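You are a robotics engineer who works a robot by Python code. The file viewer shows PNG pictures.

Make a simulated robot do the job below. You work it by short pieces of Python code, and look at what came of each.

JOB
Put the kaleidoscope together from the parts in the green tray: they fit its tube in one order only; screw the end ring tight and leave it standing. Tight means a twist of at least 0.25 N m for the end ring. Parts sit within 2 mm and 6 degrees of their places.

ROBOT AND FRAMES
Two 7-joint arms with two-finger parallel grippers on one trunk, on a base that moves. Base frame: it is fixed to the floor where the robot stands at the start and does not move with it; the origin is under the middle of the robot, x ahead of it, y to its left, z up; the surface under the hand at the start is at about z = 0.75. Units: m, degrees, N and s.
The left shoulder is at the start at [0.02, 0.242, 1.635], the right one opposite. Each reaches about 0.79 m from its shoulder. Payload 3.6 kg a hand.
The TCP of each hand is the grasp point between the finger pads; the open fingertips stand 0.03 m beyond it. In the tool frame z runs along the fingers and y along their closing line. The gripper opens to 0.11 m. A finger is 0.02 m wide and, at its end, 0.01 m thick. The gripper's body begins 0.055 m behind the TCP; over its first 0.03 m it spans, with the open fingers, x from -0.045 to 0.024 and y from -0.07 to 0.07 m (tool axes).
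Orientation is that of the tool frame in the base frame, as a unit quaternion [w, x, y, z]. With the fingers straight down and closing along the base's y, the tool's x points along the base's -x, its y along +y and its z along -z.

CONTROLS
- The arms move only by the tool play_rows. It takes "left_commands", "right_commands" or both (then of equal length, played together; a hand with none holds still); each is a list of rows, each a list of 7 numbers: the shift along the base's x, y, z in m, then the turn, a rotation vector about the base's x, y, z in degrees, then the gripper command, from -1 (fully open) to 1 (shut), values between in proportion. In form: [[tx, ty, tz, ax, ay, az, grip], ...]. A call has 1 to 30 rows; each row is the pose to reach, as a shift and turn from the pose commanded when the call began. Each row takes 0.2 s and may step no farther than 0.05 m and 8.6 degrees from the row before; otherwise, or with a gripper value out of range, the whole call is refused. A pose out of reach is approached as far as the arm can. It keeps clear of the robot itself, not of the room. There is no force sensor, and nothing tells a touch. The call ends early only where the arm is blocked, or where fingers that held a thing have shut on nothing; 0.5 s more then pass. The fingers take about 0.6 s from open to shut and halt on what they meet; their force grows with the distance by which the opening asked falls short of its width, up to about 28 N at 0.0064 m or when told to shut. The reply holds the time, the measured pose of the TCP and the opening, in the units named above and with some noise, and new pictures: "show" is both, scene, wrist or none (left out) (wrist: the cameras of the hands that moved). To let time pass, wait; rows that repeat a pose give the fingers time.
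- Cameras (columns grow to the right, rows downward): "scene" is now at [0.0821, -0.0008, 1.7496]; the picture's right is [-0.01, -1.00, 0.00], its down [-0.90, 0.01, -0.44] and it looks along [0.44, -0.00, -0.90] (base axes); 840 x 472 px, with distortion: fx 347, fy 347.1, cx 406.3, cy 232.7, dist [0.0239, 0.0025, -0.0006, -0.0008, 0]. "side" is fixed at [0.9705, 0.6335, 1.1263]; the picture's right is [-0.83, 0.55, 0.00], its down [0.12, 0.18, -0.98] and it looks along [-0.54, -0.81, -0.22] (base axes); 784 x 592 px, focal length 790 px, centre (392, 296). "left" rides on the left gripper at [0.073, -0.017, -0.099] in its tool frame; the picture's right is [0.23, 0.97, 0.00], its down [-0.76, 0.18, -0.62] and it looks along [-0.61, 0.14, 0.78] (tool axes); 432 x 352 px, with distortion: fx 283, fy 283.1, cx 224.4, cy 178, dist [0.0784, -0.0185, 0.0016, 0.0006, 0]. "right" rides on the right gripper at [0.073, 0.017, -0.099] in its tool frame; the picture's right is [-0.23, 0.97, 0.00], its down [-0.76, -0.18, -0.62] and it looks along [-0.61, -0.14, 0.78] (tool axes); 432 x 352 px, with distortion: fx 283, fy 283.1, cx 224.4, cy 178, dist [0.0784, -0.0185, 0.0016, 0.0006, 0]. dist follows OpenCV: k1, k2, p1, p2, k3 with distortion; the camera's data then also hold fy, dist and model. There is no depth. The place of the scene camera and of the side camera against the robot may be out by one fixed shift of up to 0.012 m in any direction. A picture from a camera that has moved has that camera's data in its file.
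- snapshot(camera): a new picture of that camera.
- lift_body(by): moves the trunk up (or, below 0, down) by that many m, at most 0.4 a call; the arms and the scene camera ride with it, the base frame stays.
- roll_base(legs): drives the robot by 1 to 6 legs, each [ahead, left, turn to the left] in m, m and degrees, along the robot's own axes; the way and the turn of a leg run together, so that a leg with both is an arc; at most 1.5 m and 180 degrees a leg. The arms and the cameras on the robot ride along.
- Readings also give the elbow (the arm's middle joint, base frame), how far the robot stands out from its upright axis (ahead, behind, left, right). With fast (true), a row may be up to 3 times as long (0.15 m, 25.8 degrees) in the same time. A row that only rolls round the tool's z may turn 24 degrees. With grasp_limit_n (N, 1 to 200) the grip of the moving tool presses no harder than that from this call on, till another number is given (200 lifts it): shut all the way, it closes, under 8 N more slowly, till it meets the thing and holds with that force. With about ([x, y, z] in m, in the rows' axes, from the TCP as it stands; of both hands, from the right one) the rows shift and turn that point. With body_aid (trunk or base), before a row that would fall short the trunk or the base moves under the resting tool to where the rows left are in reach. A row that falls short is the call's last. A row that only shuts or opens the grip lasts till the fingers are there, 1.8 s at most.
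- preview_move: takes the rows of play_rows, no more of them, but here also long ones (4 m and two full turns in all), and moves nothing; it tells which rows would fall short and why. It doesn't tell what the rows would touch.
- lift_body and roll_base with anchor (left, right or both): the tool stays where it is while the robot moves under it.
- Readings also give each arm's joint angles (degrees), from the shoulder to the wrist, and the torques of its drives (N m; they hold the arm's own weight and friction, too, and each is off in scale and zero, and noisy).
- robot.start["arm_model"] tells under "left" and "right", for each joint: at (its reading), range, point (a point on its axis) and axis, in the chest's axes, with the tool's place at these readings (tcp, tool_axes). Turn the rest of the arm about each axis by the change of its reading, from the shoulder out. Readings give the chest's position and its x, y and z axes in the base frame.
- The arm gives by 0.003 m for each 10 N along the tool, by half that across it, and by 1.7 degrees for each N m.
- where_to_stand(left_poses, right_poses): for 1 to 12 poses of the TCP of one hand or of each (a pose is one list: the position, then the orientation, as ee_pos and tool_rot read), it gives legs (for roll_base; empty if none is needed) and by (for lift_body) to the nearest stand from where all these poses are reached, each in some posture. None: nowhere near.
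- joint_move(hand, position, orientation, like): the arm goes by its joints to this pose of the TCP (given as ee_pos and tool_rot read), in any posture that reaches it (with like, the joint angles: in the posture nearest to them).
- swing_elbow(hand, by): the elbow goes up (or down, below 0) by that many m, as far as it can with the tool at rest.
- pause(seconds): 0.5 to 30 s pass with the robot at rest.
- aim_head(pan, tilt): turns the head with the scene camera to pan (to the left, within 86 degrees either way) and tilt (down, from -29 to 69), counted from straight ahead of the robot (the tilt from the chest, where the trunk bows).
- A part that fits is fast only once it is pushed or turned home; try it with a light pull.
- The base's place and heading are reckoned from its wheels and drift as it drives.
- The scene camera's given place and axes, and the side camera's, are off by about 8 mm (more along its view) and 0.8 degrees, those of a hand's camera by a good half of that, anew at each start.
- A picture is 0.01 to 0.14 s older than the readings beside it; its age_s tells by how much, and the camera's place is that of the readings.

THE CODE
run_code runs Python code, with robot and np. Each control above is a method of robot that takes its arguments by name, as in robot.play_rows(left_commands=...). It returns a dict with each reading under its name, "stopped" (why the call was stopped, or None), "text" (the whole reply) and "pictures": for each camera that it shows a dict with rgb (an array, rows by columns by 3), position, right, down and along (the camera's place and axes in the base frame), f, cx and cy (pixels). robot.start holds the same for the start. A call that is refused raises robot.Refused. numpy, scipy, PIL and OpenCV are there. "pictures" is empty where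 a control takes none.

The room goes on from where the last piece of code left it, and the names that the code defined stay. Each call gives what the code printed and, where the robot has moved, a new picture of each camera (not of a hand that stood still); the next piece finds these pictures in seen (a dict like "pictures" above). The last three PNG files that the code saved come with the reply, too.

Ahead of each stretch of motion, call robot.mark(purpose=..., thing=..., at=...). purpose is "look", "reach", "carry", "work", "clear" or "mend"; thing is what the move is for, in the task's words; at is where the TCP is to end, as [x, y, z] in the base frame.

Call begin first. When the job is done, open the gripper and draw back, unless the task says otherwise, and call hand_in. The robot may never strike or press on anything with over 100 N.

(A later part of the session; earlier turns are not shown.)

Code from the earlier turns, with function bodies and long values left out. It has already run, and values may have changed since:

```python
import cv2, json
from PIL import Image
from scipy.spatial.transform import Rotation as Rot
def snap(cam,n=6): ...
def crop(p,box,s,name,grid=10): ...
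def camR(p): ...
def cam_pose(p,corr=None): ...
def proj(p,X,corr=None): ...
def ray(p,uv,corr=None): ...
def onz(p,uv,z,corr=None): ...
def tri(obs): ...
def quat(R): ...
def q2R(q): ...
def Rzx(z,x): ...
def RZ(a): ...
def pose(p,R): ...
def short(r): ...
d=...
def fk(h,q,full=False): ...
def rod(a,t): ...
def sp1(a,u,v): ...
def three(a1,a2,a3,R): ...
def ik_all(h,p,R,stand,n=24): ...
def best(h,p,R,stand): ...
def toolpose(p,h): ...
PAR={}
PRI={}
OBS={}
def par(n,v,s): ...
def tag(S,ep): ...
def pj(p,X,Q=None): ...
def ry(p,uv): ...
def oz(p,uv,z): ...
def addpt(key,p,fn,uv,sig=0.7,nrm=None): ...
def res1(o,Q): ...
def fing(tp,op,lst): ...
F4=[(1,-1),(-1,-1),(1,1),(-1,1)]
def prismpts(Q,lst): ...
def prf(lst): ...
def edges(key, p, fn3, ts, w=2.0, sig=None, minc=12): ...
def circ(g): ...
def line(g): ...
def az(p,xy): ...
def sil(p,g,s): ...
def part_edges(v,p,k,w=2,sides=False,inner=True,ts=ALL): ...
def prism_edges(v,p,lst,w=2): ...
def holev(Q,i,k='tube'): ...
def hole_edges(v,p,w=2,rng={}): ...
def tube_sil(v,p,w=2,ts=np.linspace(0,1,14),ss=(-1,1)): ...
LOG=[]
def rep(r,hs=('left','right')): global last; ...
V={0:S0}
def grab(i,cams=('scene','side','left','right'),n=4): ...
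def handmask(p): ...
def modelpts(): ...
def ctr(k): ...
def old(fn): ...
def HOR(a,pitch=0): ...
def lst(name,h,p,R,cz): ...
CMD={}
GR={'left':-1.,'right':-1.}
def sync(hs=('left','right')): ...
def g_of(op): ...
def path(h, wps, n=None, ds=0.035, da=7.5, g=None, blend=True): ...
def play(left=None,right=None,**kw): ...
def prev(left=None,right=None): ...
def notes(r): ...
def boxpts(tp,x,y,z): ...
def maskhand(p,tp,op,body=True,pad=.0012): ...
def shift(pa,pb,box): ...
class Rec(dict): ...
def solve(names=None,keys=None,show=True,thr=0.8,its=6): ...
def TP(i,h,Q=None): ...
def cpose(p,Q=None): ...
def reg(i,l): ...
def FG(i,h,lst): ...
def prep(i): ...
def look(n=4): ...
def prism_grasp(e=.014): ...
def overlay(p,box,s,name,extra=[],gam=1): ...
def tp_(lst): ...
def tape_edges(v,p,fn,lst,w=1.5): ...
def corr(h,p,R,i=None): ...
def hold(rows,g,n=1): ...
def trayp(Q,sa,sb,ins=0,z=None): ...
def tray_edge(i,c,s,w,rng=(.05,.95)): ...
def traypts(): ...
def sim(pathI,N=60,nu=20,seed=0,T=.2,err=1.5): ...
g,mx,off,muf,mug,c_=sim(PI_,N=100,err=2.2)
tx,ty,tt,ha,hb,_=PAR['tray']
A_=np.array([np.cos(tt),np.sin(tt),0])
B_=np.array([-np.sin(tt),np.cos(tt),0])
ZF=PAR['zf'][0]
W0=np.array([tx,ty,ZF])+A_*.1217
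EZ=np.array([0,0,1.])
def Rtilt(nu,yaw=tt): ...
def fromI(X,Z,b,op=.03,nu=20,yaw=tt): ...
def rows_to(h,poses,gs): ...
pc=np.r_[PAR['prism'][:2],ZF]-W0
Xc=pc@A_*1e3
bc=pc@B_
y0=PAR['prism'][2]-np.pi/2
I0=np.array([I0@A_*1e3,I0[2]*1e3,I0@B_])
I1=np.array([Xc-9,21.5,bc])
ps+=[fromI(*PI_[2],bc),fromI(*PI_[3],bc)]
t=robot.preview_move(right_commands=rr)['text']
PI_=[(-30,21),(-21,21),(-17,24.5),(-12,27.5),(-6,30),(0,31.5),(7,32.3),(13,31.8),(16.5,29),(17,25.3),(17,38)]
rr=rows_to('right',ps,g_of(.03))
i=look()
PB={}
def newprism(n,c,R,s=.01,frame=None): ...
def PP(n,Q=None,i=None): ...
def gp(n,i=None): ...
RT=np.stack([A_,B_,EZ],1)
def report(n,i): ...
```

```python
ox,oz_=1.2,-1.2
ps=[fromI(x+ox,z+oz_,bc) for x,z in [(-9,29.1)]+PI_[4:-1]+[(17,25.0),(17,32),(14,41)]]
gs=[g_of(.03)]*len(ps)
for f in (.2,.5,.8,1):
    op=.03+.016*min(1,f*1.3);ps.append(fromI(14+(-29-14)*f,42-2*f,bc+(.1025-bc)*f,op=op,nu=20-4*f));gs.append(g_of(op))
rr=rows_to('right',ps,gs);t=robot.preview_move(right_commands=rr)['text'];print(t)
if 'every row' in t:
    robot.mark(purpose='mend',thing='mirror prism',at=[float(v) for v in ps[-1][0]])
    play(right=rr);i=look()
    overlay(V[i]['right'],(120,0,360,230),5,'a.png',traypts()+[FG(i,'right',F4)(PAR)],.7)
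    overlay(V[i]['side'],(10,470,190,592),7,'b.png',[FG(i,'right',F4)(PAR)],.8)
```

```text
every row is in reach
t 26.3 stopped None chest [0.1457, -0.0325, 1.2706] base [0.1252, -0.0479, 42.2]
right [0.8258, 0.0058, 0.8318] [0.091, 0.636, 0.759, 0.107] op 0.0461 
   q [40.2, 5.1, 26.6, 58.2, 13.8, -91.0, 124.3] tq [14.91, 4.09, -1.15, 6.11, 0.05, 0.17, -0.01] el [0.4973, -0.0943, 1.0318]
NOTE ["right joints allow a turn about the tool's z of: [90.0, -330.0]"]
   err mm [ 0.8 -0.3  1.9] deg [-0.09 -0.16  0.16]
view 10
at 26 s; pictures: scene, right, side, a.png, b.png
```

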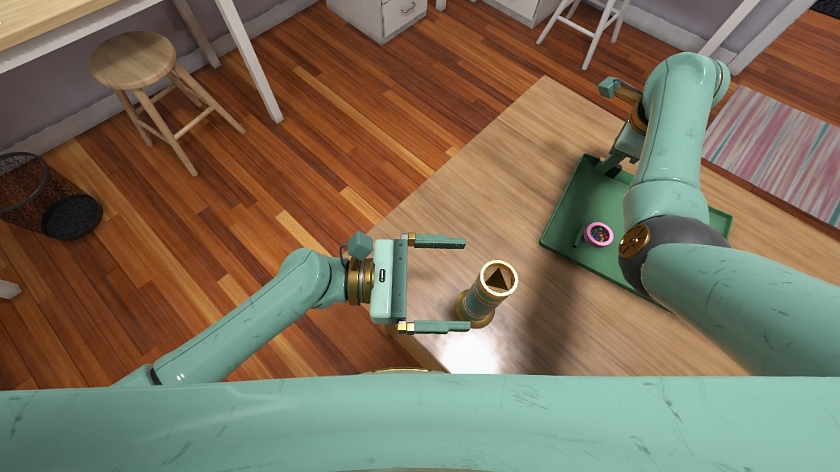

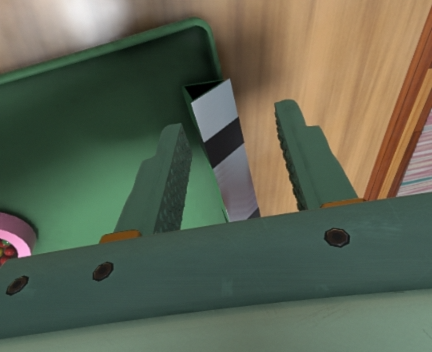

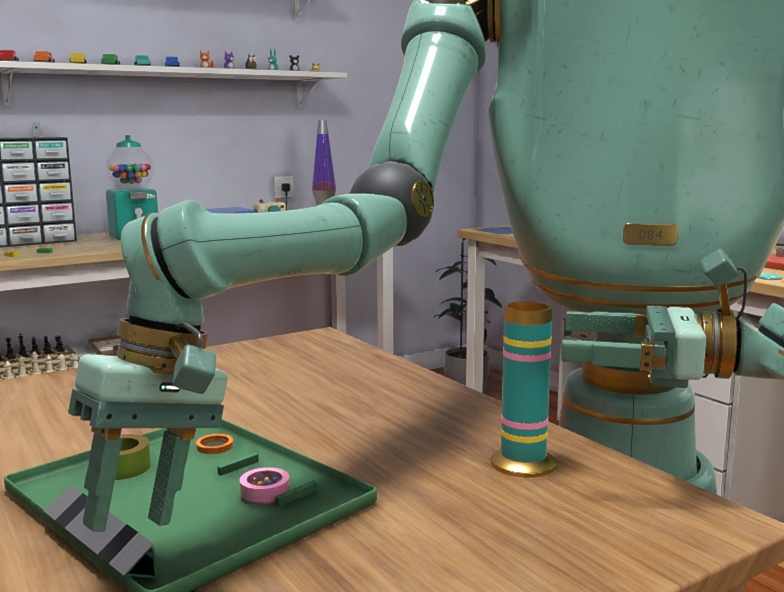

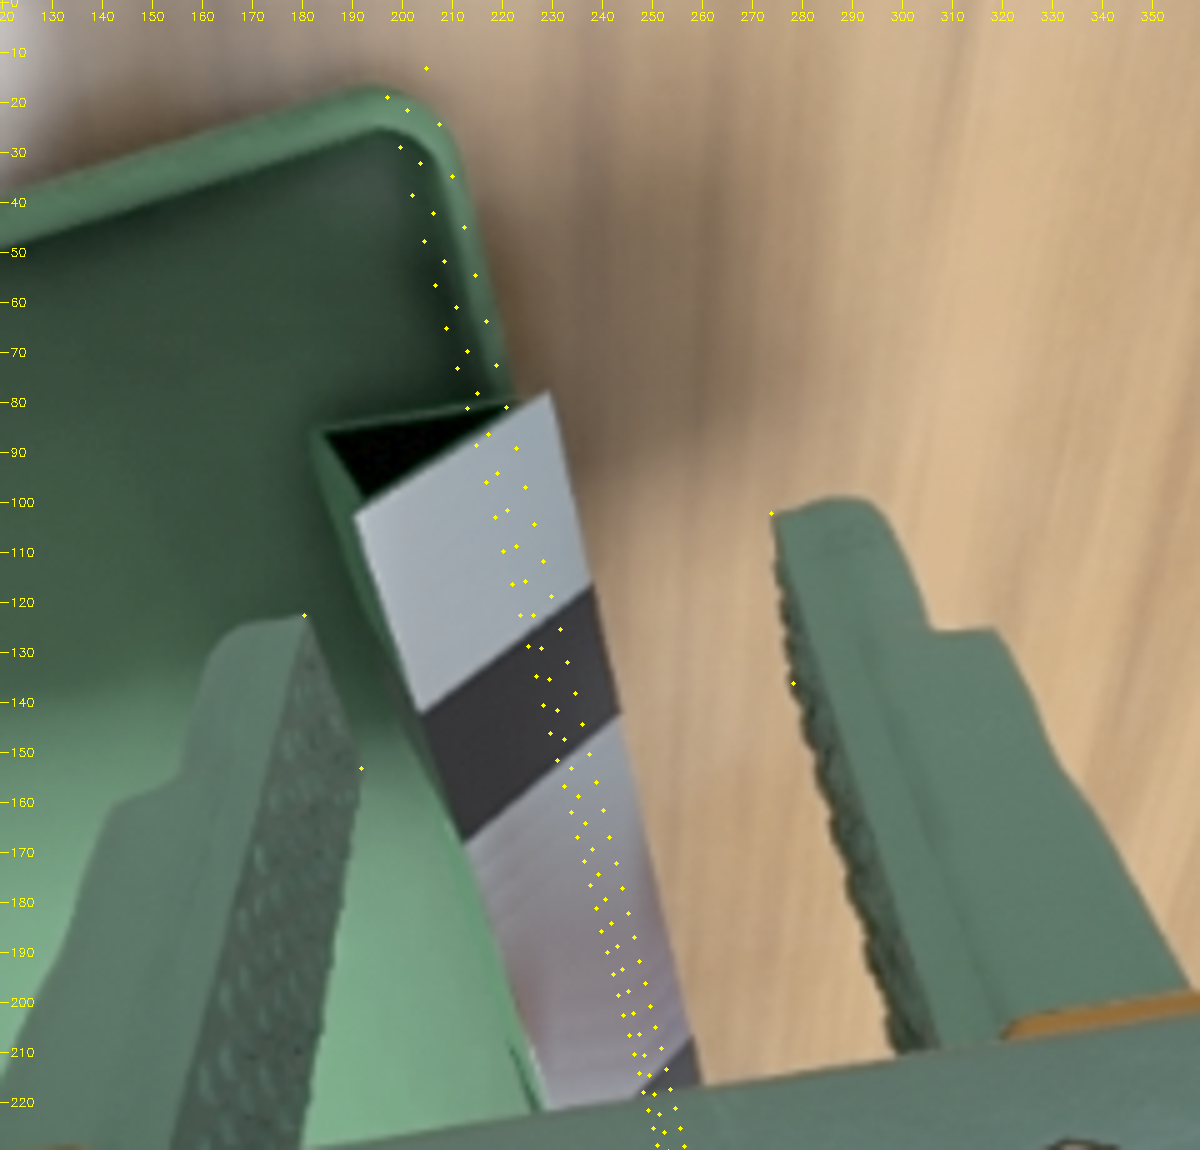

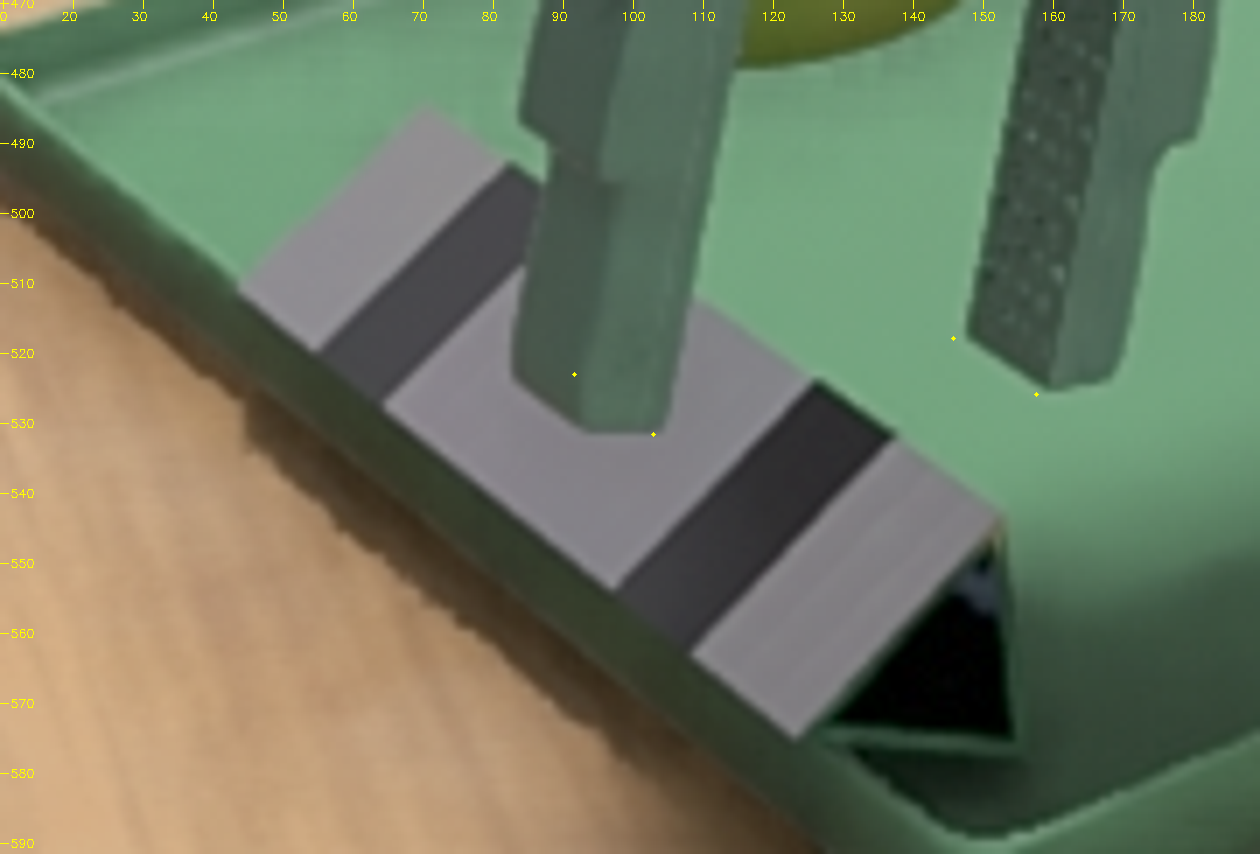

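```python
newprism('P10',W0+A_*-.013+B_*bc+EZ*.015,RT@rod([0,1,0],np.radians(95)))
addpt('10t',V[10]['right'],gp('P10')([('n',1,2),('a',1,2),('n',1,0),('n',1,1),('a',1,0),('a',1,1),('a',-1,1)]),[(190.2,102.3),(229.4,77.5),(203.4,142.3),(212.2,168.4),(238,116.3),(243.7,142.1),(257.9,206.5)],.6)
addpt('10s',V[10]['side'],gp('P10')([('a',1,2),('n',1,2),('f',1,2),('a',1,0),('a',1,1),('a',-1,1),('a',-1,0),('n',1,0),('n',1,1),('n',-1,0)]),[(123,575.2),(152.7,542.7),(155.7,577.8),(107.9,562.9),(96.6,553.7),(64.1,527.2),(54.5,519.5),(137.6,531.5),(126.3,523.4),(82.5,492.4)],.6)
addpt('10f',V[10]['side'],FG(10,'right',[(-1,-1),(1,-1),(1,1)]),[(147.5,517.2),(159.3,525.2),(104.3,531.2)],.7)
tray_edge(10,'right','far',3,(.8,.92))
solve(['P10','s_10_right'],['10t','10s','10f','10righttrayfar'],show=['P10','s_10_right']);report('P10',10)
print(TP(10,'right')[0]-CMD['right'][0])
```

```text
P10 [ 0.8382 -0.0561  0.77    0.0096 -0.0619  0.0001] +- [0.2 0.4 0.3 4.2 8.2 2.8]
s_10_right [-0.0011 -0.0001 -0.0001 -0.0003  0.0011  0.0001] +- [0.2 0.3 0.3 1.9 1.9 1.8]
{'10righttrayfar': 1.06}
B,A,C [[-22.5, 38.9, -0.4], [-21.7, 39.0, 31.5], [5.6, 39.0, 14.9]] rot [-0.0563 91.4131 -0.0533]
I [[-30.3 102.   42. ]]
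[-0.0004 -0.0005  0.0019]
at 26 s; pictures: none, as the robot has not moved
```

```python
Rg=Rtilt(-1.0);pg=W0+A_*(-.0083+.0008)+B_*(.039+.0765-.008)+EZ*.0153-Rg[:,2]*.018
robot.mark(purpose='reach',thing='mirror prism',at=[float(v) for v in pg])
off=TP(10,'right')[0]-CMD['right'][0];off=np.array([-.0005,0,.0014]);CMD['right']=(CMD['right'][0]+off,CMD['right'][1])
r=robot.lift_body(by=-0.07,anchor='both');rep(r);notes(r)
rr=path('right',[(pg+[0,0,.038],Rg),(pg+[0,0,.012],Rg)],ds=.012,da=6)
t=robot.preview_move(right_commands=rr+rows_to('right',[(pg,Rg)],GR['right']))['text'];print(t)
if 'every row' in t and 'out of reach' not in r['text']:
    play(right=rr);i=look()
    overlay(V[i]['right'],(120,0,360,230),5,'a.png',[gp('P10')([(k,1,j) for k in 'anf' for j in range(3)])(PAR),FG(i,'right',F4)(PAR)],.7)
    overlay(V[i]['side'],(10,470,190,592),7,'b.png',[FG(i,'right',F4)(PAR)],.8)
```

```text
t 28.1 stopped None chest [0.1594, -0.0201, 1.2018] base [0.1252, -0.0479, 42.2]
left [0.3659, 0.0825, 0.8994] [0.298, 0.642, -0.297, 0.641] op 0.1102 
   q [9.2, 24.6, -49.2, 112.5, 113.8, -45.8, 108.7] tq [4.98, -1.37, 1.24, 6.97, 0.7, 0.05, 0.13] el [-0.044, 0.2718, 0.9067]
right [0.8258, 0.0072, 0.8305] [0.091, 0.636, 0.759, 0.107] op 0.0461 
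   q [43.1, 0.4, 31.3, 75.9, 17.5, -110.0, 126.0] tq [13.68, 3.64, -2.36, 5.77, -0.02, 0.25, 0.02] el [0.4924, -0.063, 0.9623]
every row is in reach
t 29.9 stopped None chest [0.1595, -0.0201, 1.2018] base [0.1252, -0.0479, 42.2]
right [0.8339, 0.0118, 0.8008] [-0.006, 0.644, 0.765, -0.007] op 0.0461 
   q [56.6, 7.7, 34.3, 44.6, 15.8, -111.5, 129.5] tq [16.55, 3.99, -1.98, 5.54, -0.09, 0.04, 0.01] el [0.559, -0.0623, 1.0175]
NOTE ["right joints allow a turn about the tool's z of: [50.0, -320.0]"]
   err mm [ 1.9 -0.6  0.8] deg [-0.    0.06 -0.09]
view 11
at 30 s; pictures: scene, right, left, side, a.png, b.png
```

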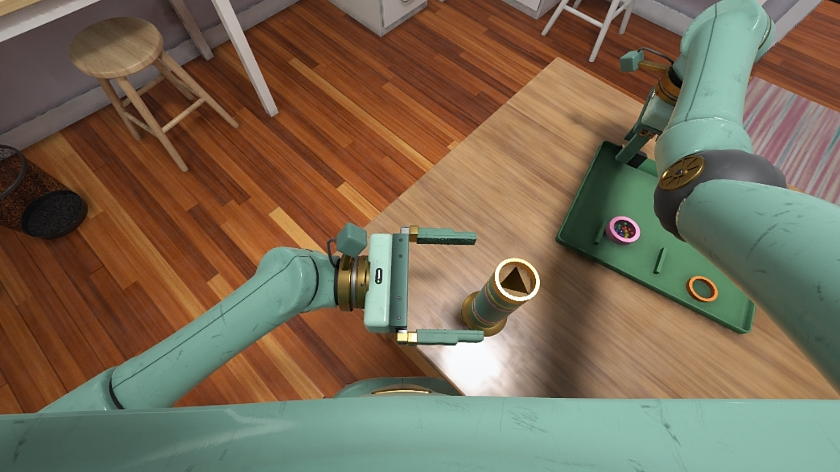

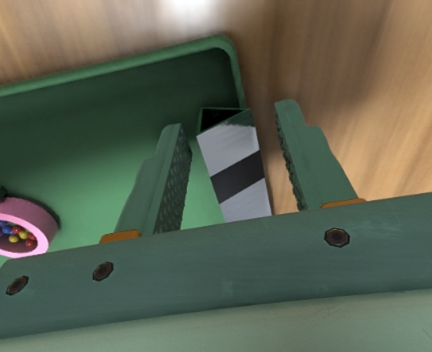

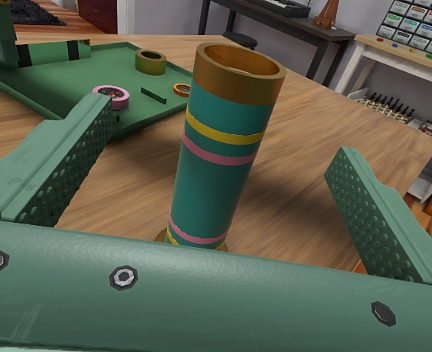

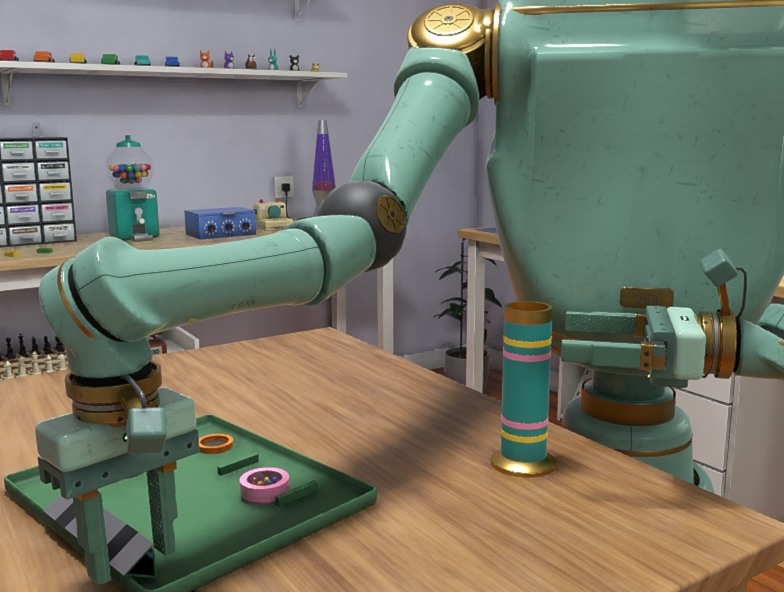

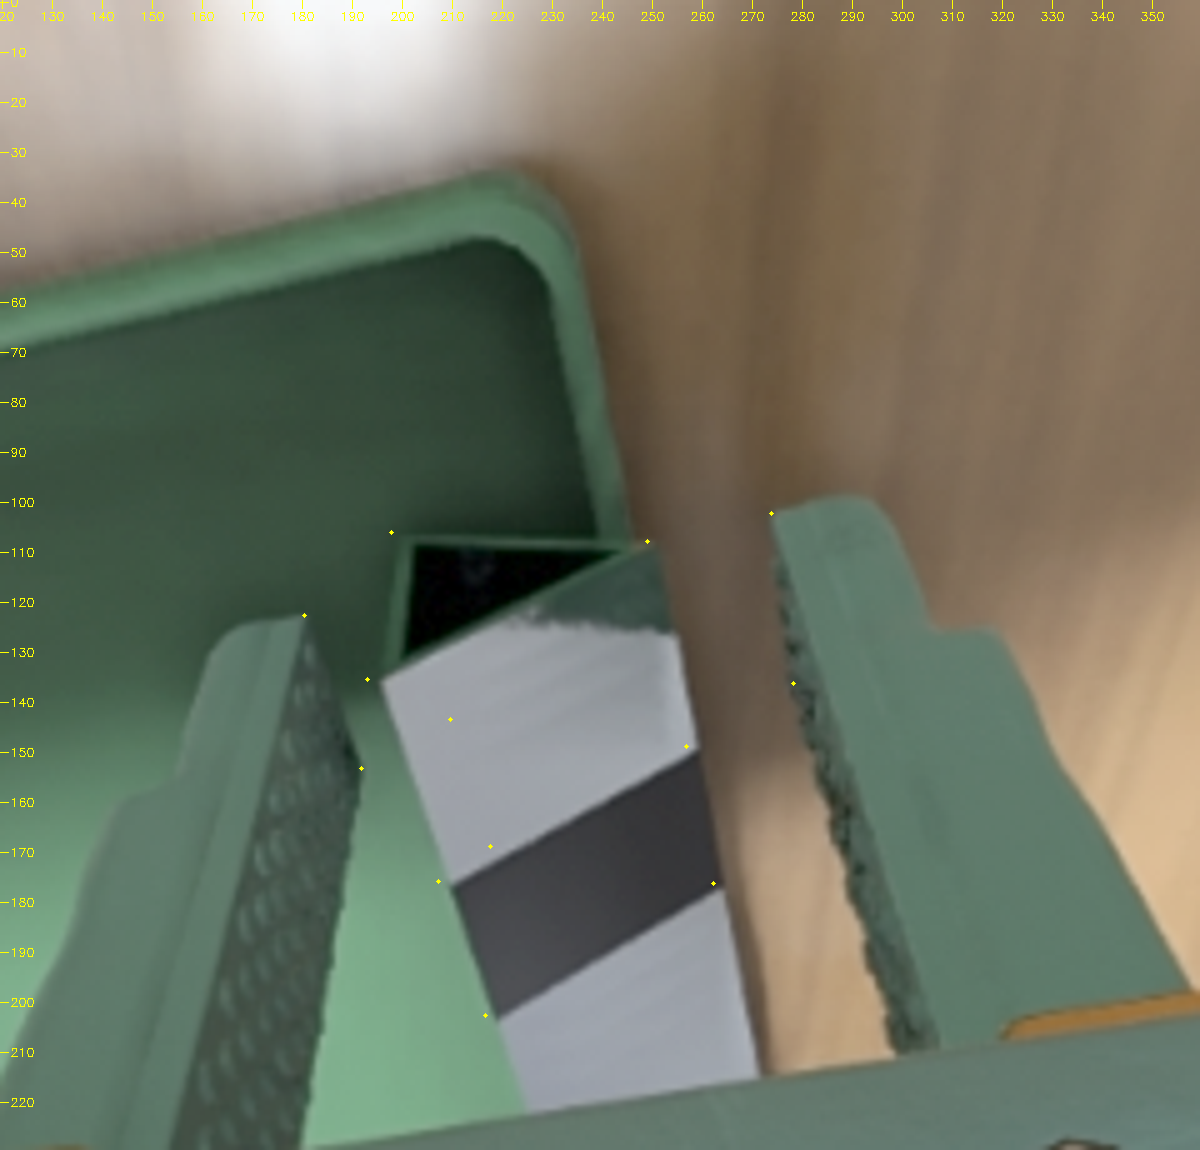

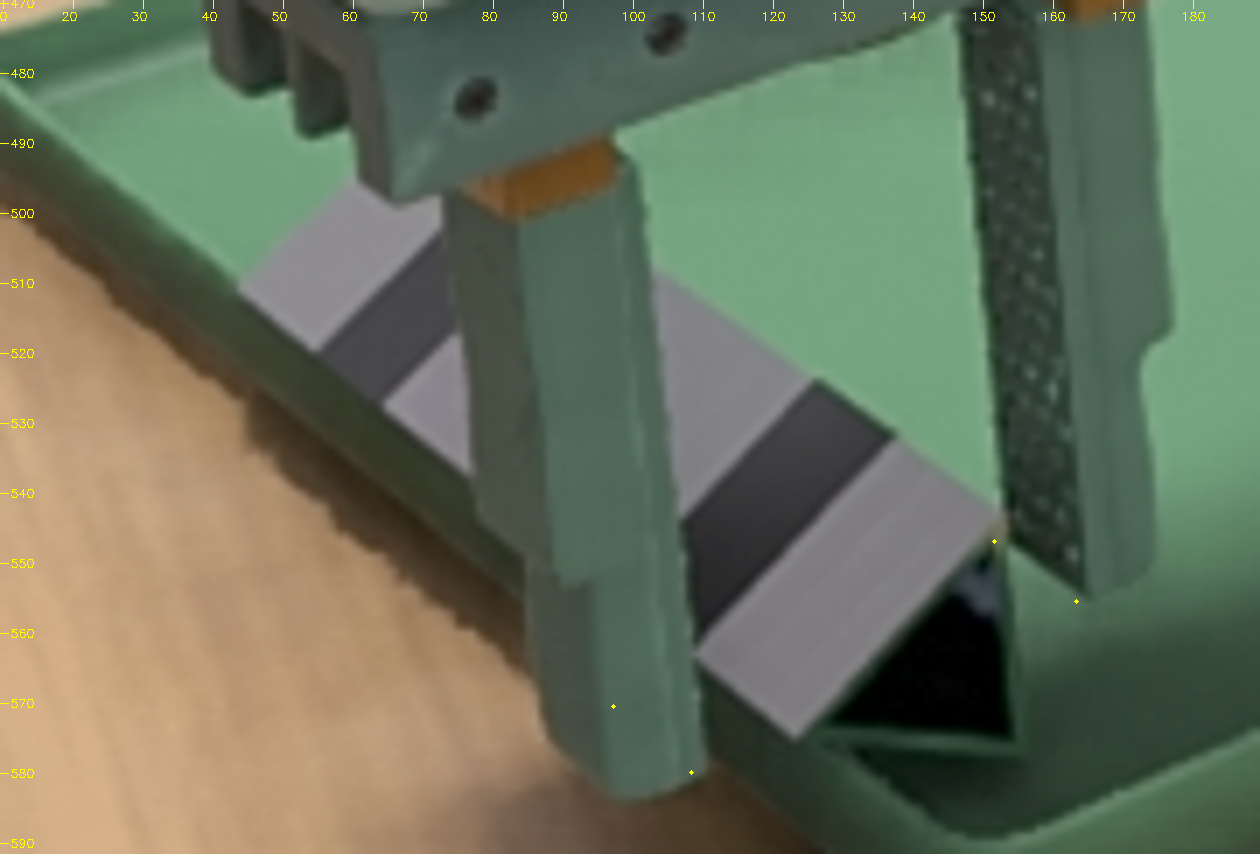

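```python
addpt('11t',V[11]['right'],gp('P10')([('n',1,2),('n',1,0),('n',1,1),('a',1,0),('a',1,1)]),[(195.7,135.7),(209.7,176.7),(219,203.7),(259.3,149.3),(264.3,176.9)],.5)
PRI['s_11_right'][1][:3]=.0015
solve(['s_11_right'],['11t'],show=['s_11_right'])
p_,_=corr('right',pg,None);print(p_-CMD['right'][0])
rr=hold(path('right',[(p_,None)],n=2,g=g_of(.04)),1.0)
play(right=rr,grasp_limit_n=200)
if .0235<last['right_opening']<.0285:
    robot.mark(purpose='carry',thing='mirror prism',at=[0.416,0.013,1.08])
    play(right=[[0,0,z,0,0,0,1.] for z in (.004,.013,.026,.035)])
i=look()
overlay(V[i]['right'],(120,40,360,240),5,'a.png',[FG(i,'right',F4)(PAR)],.7)
overlay(V[i]['side'],(10,430,190,592),7,'b.png',[FG(i,'right',F4)(PAR)],.8)
```

```text
s_11_right [-0.0013 -0.0001 -0.0008  0.0003 -0.0001  0.    ] +- [0.1 0.5 0.7 2.  2.  1.9]
{}
[-0.0005  0.0007 -0.0121]
t 31.1 stopped None chest [0.1595, -0.0201, 1.2017] base [0.1252, -0.0479, 42.2]
right [0.8334, 0.0129, 0.7872] [-0.006, 0.644, 0.765, -0.007] op 0.0271 
   q [56.6, 8.6, 33.2, 41.4, 15.3, -108.1, 128.8] tq [16.45, 3.97, -1.57, 5.85, 0.02, -0.02, 0.03] el [0.5624, -0.0627, 1.0156]
NOTE ["right joints allow a turn about the tool's z of: [50.0, -320.0]"]
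   err mm [ 1.9 -0.2 -0.7] deg [-0.    0.06 -0.09]
t 32.5 stopped stopped in row 4 (right hand): the held thing left the tool; the commanded pose is now the measured one chest [0.1592, -0.0202, 1.2017] base [0.1252, -0.0479, 42.2]
right [0.835, 0.0127, 0.8211] [-0.006, 0.644, 0.765, -0.007] op 0.0001 
   q [57.6, 6.3, 36.2, 48.2, 15.6, -116.3, 130.4] tq [16.16, 3.09, -2.01, 5.87, 0.01, -0.06, 0.02] el [0.5567, -0.0534, 1.0186]
NOTE ["right joints allow a turn about the tool's z of: [60.0, -320.0]", 'stopped in row 4 (right hand): the held thing left the tool; the commanded pose is now the measured one']
   err mm [ 3.5 -0.4 -1.8] deg [-0.    0.06 -0.09]
view 12
at 33 s; pictures: scene, right, left, side, a.png, b.png
```

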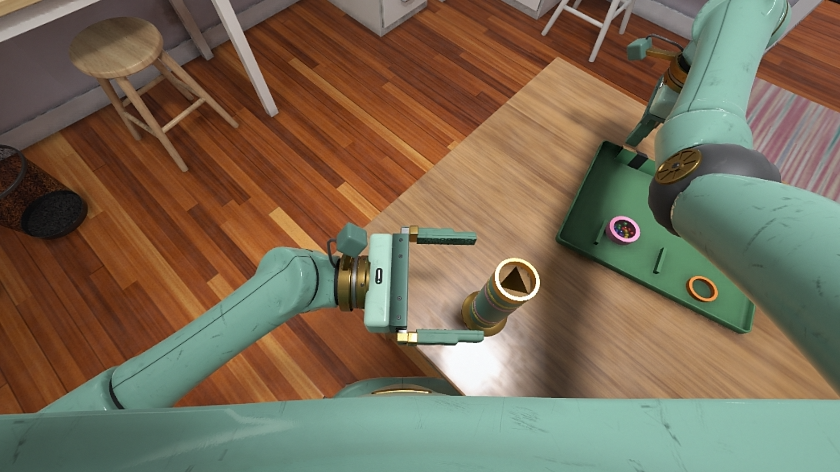

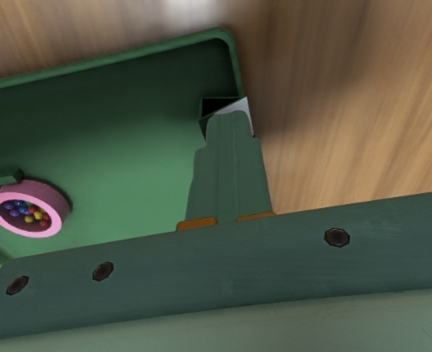

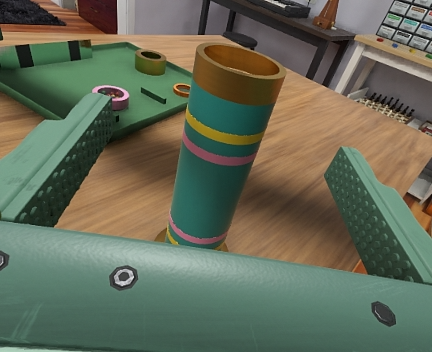

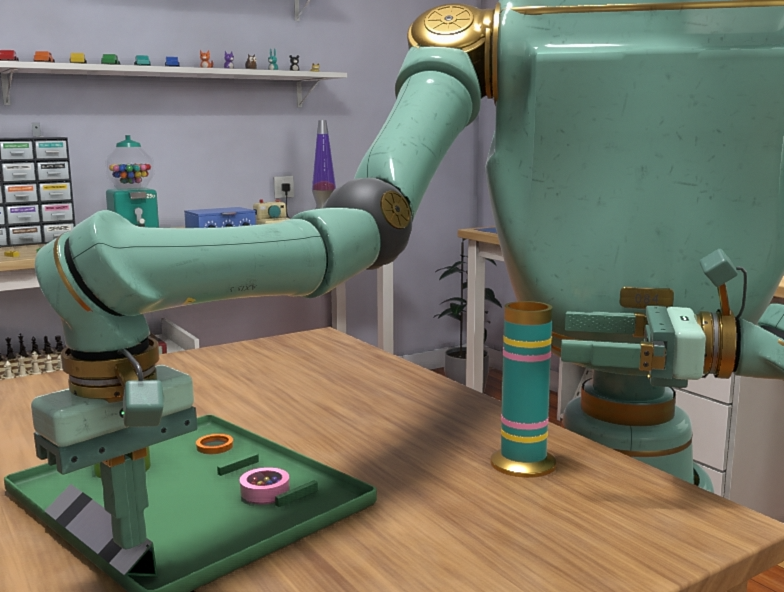

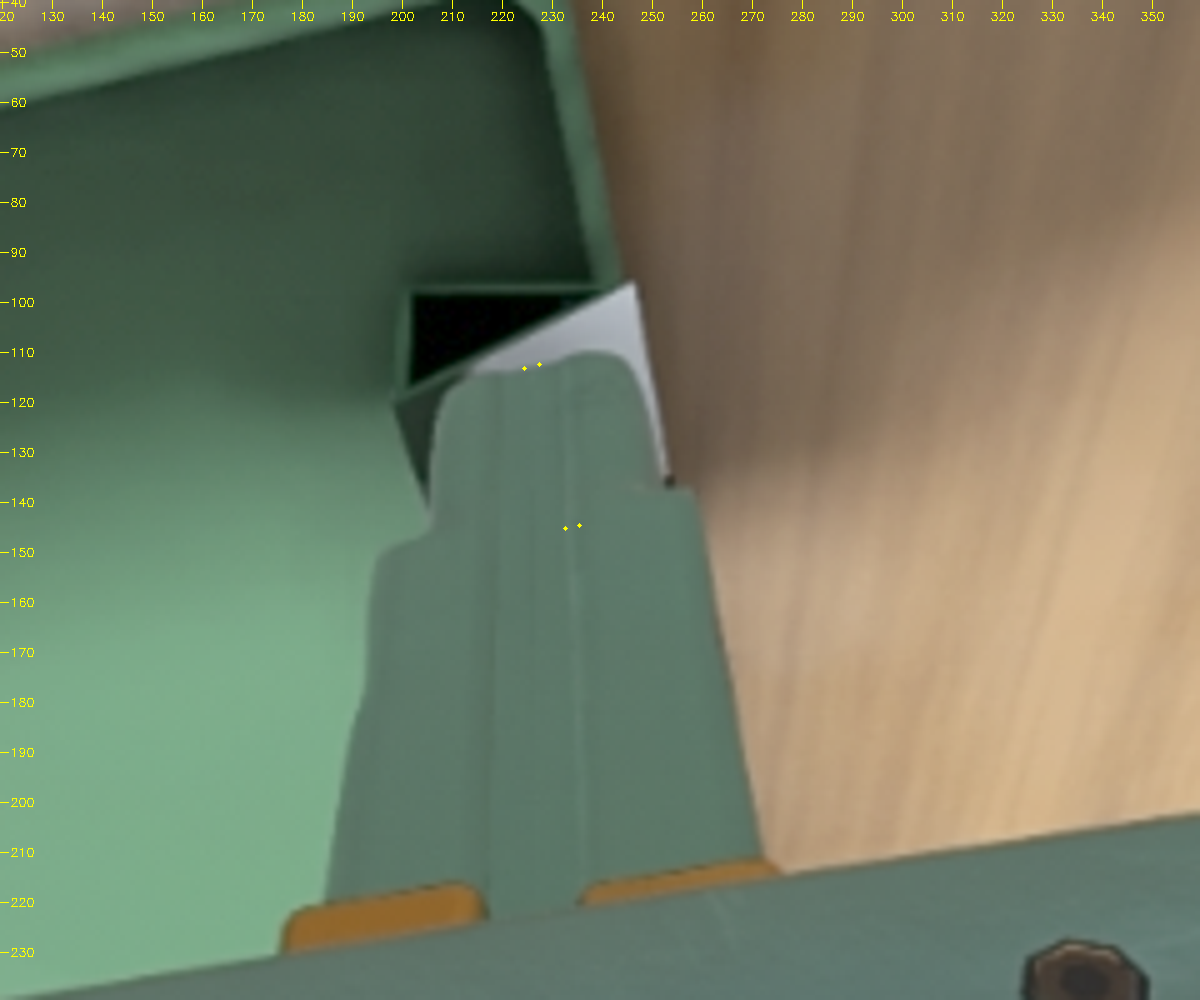

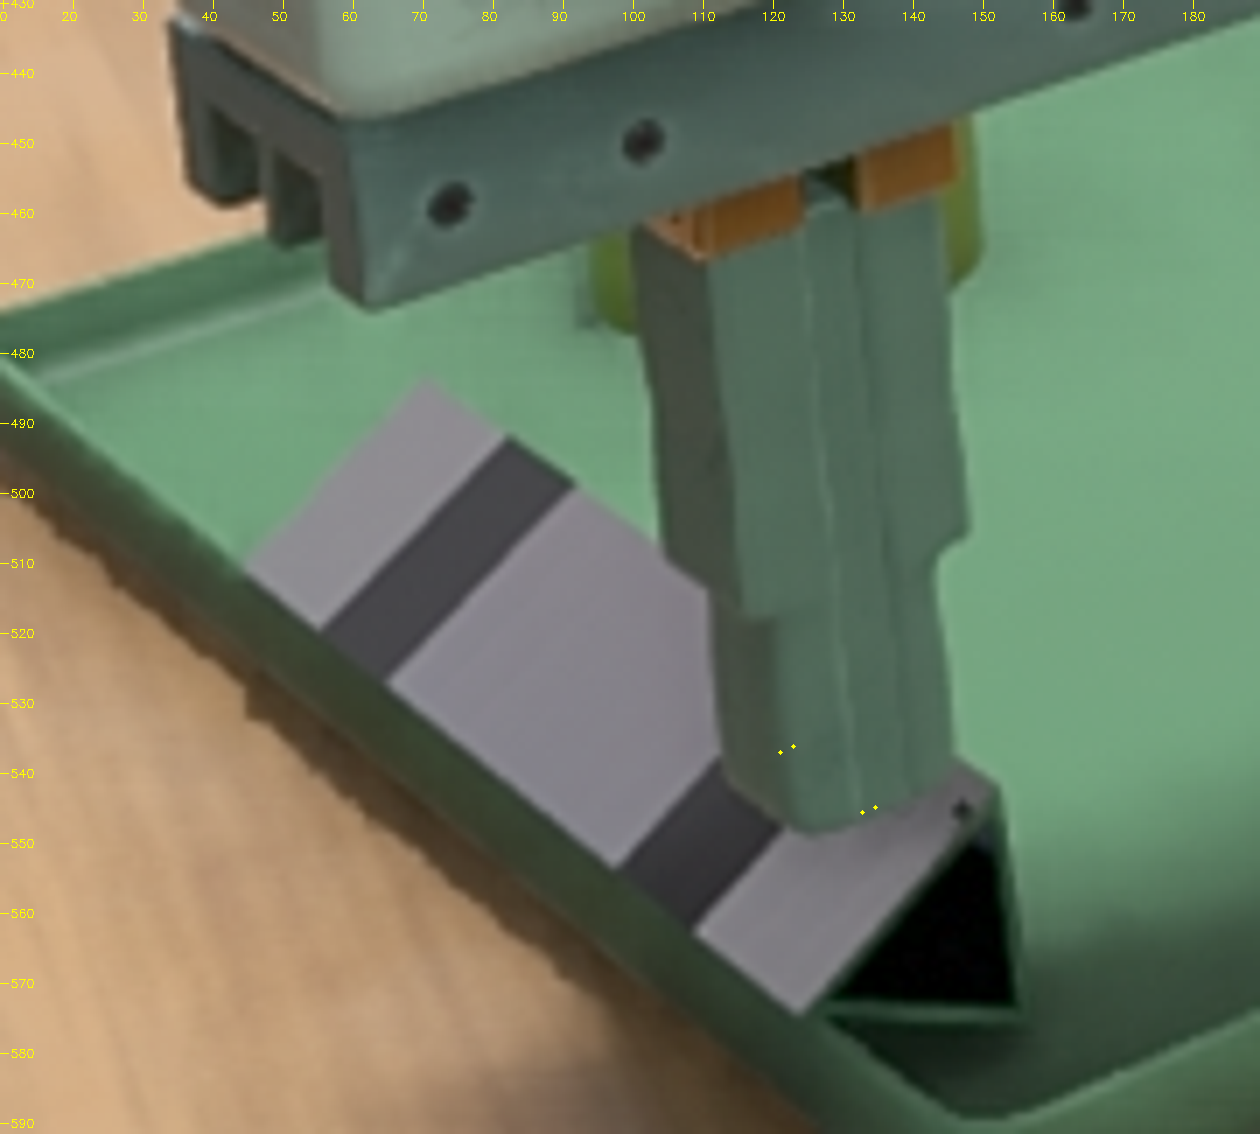

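```python
sync(['right'])
def prism_fit(v,p,mk,long=(),tapes=(),ends=(),w=2,lr=(.04,.96),minc=12):
    for k in long: edges(v+'L'+k,p,line(mk([(k,-1,2),(k,1,2)])),np.linspace(*lr,30),w,minc=minc)
    for k,s,j in list(tapes)+list(ends): edges(v+'T%s%d%d'%(k,s,j),p,line(mk([(k[0],s,j),(k[1],s,j)])),np.linspace(.12,.88,8),w,minc=minc)
    return [k for k in OBS if k.startswith(v+'L') or k.startswith(v+'T')]
newprism('P12',*PP('P10'))
addpt('12t',V[12]['right'],gp('P12')([('n',1,2),('a',1,2),('f',1,2)]),[(197.6,119.7),(246.4,95.7),(199.7,96)],.7)
addpt('12s',V[12]['side'],gp('P12')([('a',1,2),('n',1,2),('f',1,2),('a',1,0),('a',1,1),('a',-1,1),('a',-1,0),('n',-1,1),('n',-1,0)]),[(123.6,574.6),(152.2,541.4),(156,575.8),(108.4,562.6),(97.5,553.5),(64.5,527),(54.9,519.3),(91.8,498.8),(82.1,491.7)],.6)
tray_edge(12,'right','far',3,(.9,.96));part_edges('12right',V[12]['right'],'pink',3)
PRI['s_12_right'][1][:3]=.0015
solve(['P12','s_12_right'],['12t','12s','12righttrayfar','12rightpinko','12rightpinki'],show=['P12','s_12_right']);report('P12',12)
for i in (11,12): print((TP(i,'right')[0]-W0)@RT*1e3)
for l in LOG[-8:]: print(l['t'],((np.array(l['right_ee_pos'])-W0)@RT*1e3).round(1),l['right_opening'],l['right_joint torques'])
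print(LOG[-2]['text'])
d=np.abs(V[12]['side']['rgb'].astype(int)-V[0]['side']['rgb']).clip(0,60)*4
Image.fromarray(d.astype(np.uint8)[390:,:400]).resize((1400,707)).save('a.png')
```

```text
Traceback (most recent call last):
  File "code39", line 12, in <module>
    solve(['P12','s_12_right'],['12t','12s','12righttrayfar','12rightpinko','12rightpinki'],show=['P12','s_12_right']);report('P12',12)
    ~~~~~^^^^^^^^^^^^^^^^^^^^^^^^^^^^^^^^^^^^^^^^^^^^^^^^^^^^^^^^^^^^^^^^^^^^^^^^^^^^^^^^^^^^^^^^^^^^^^^^^^^^^^^^^^^^^
  File "code23", line 7, in solve
    Q=Rec(PAR);Q.used=set();res1(OBS[k],Q);dep[k]=Q.used
                                 ~~~^^^
KeyError: '12righttrayfar'
at 33 s; pictures: none, as the robot has not moved
```

```python
def K(*pre): return [k for k in OBS if any(k.startswith(s) for s in pre)]
solve(['P12','s_12_right'],K('12'),show=False)
tray_edge(12,'right','far',3,(.82,.92));part_edges('12right',V[12]['right'],'pink',2)
solve(['P12','s_12_right'],K('12'),show=['P12','s_12_right']);report('P12',12)
for i in (11,12): print((TP(i,'right')[0]-W0)@RT*1e3)
for l in LOG[-8:]: print(l['t'],((np.array(l['right_ee_pos'])-W0)@RT*1e3).round(1),l['right_opening'],l['right_joint torques'])
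print(LOG[-2]['text'])
d=np.abs(V[12]['side']['rgb'].astype(int)-V[0]['side']['rgb']).clip(0,60)*4
Image.fromarray(d.astype(np.uint8)[390:,:400]).resize((1400,707)).save('a.png')
```

```text
P12 [ 0.8374 -0.0579  0.7697 -0.0059  0.0294  0.0036] +- [ 0.2  0.6  0.4  4.2 10.   3. ]
s_12_right [-0.0022 -0.0008 -0.0018  0.0003 -0.0006 -0.0014] +- [0.1 0.4 0.4 1.9 1.9 1.7]
{}
B,A,C [[-24.1, 37.2, -0.5], [-22.4, 37.3, 31.4], [4.4, 37.3, 14.0]] rot [-0.2583 93.1309  0.0746]
I [[ -7.8 106.9  35.1]]
[ -6.7717 106.7303  45.3521]
[ -6.499  106.8759  64.6546]
18.2 [-77.2 100.9  32. ] 0.0289 [13.51, 3.44, -1.56, 5.15, -0.01, 0.08, 0.02]
19.4 [-76.6 102.4  52.8] 0.0052 [13.97, 3.18, -1.96, 5.36, -0.02, 0.16, -0.02]
23.0 [-8.2 41.3 61.6] 0.0301 [13.0, 5.6, -0.83, 6.42, -0.04, 0.22, 0.02]
26.3 [-14.5 102.1  77.1] 0.0461 [14.91, 4.09, -1.15, 6.11, 0.05, 0.17, -0.01]
28.1 [-14.2 103.4  75.8] 0.0461 [13.68, 3.64, -2.36, 5.77, -0.02, 0.25, 0.02]
29.9 [ -5.5 106.6  46.1] 0.0461 [16.55, 3.99, -1.98, 5.54, -0.09, 0.04, 0.01]
31.1 [ -5.8 107.7  32.5] 0.0271 [16.45, 3.97, -1.57, 5.85, 0.02, -0.02, 0.03]
32.5 [ -4.2 107.3  66.4] 0.0001 [16.16, 3.09, -2.01, 5.87, 0.01, -0.06, 0.02]
t: 31.1
left_ee_pos: [0.3659, 0.0824, 0.8991]
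left_tool_rot: [0.298, 0.642, -0.297, 0.641]
left_opening: 0.1102
left_joint angles: [9.2, 24.6, -49.1, 112.5, 113.8, -45.9, 108.6]
left_joint torques: [5.5, -0.88, 0.94, 7.03, 0.59, 0.16, 0.17]
left_elbow: [-0.0429, 0.2713, 0.9028]
right_ee_pos: [0.8334, 0.0129, 0.7872]
right_tool_rot: [-0.006, 0.644, 0.765, -0.007]
right_opening: 0.0271
right_joint angles: [56.6, 8.6, 33.2, 41.4, 15.3, -108.1, 128.8]
right_joint torques: [16.45, 3.97, -1.57, 5.85, 0.02, -0.02, 0.03]
right_elbow: [0.5624, -0.0627, 1.0156]
right joints allow a turn about the tool's z of: [50.0, -320.0]
trunk travel left (down, up): [-0.313, 0.45]
robot x, y, heading: [0.1252, -0.0479, 42.2]
stands out: [0.651, 0.327, 0.424, 0.485]
chest position: [0.1595, -0.0201, 1.2017]
chest axes: [[0.7336, 0.6661, -0.1346], [-0.6722, 0.7404, 0.0001], [0.0997, 0.0904, 0.9909]]
head pan, tilt: [-0.6, 64.0]
at 33 s; pictures: a.png
```

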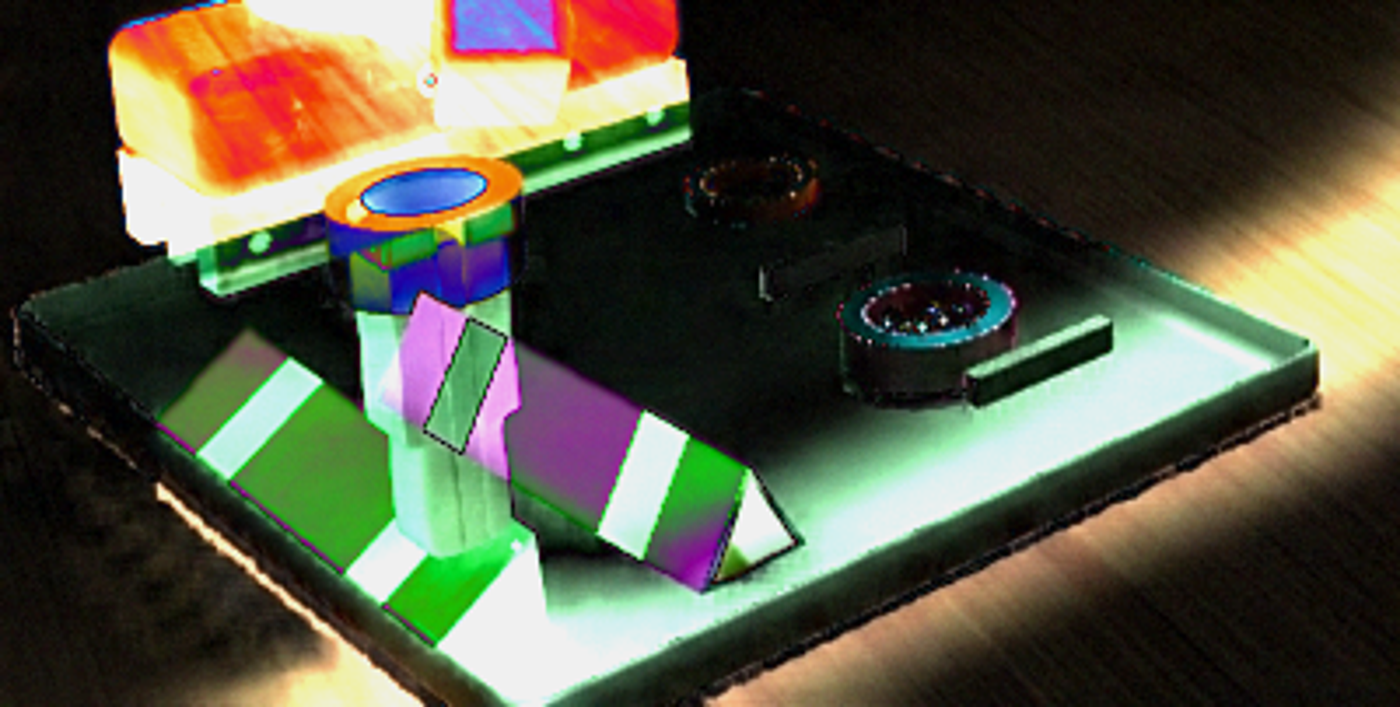

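```python
Rg=Rtilt(0);pg=W0+A_*(-.0072)+B_*(.1018)+EZ*.0335
robot.mark(purpose='mend',thing='mirror prism',at=[float(v) for v in pg])
p_,_=corr('right',pg,None);c0=CMD['right'][0];top=np.r_[p_[:2],c0[2]+.003]
ps=[((c0+top)/2,Rg),(top,Rg),(top,Rg),(top-[0,0,.008],Rg),(top-[0,0,.02],Rg),(p_+[0,0,.004],Rg),(p_,Rg)]
rr=hold(rows_to('right',ps,g_of(.046)),g_of(.017),3)
play(right=rr);i=look()
overlay(V[i]['right'],(150,80,310,230),7,'a.png',[FG(i,'right',F4)(PAR)],.7)
overlay(V[i]['side'],(10,470,190,592),7,'b.png',[FG(i,'right',F4)(PAR)],.8)
```

```text
t 35.2 stopped None chest [0.1595, -0.0201, 1.2017] base [0.1252, -0.0479, 42.2]
right [0.834, 0.0067, 0.7884] [0.002, 0.643, 0.765, 0.002] op 0.0273 
   q [55.0, 7.9, 34.1, 44.9, 15.0, -108.1, 127.6] tq [16.03, 3.35, -1.84, 5.85, -0.01, 0.0, 0.03] el [0.5545, -0.0658, 1.0092]
NOTE ["right joints allow a turn about the tool's z of: [60.0, -320.0]"]
   err mm [-1.2 -0.9 -1.5] deg [ 0.03 -0.32 -0.  ]
view 13
at 35 s; pictures: scene, right, left, side, a.png, b.png
```

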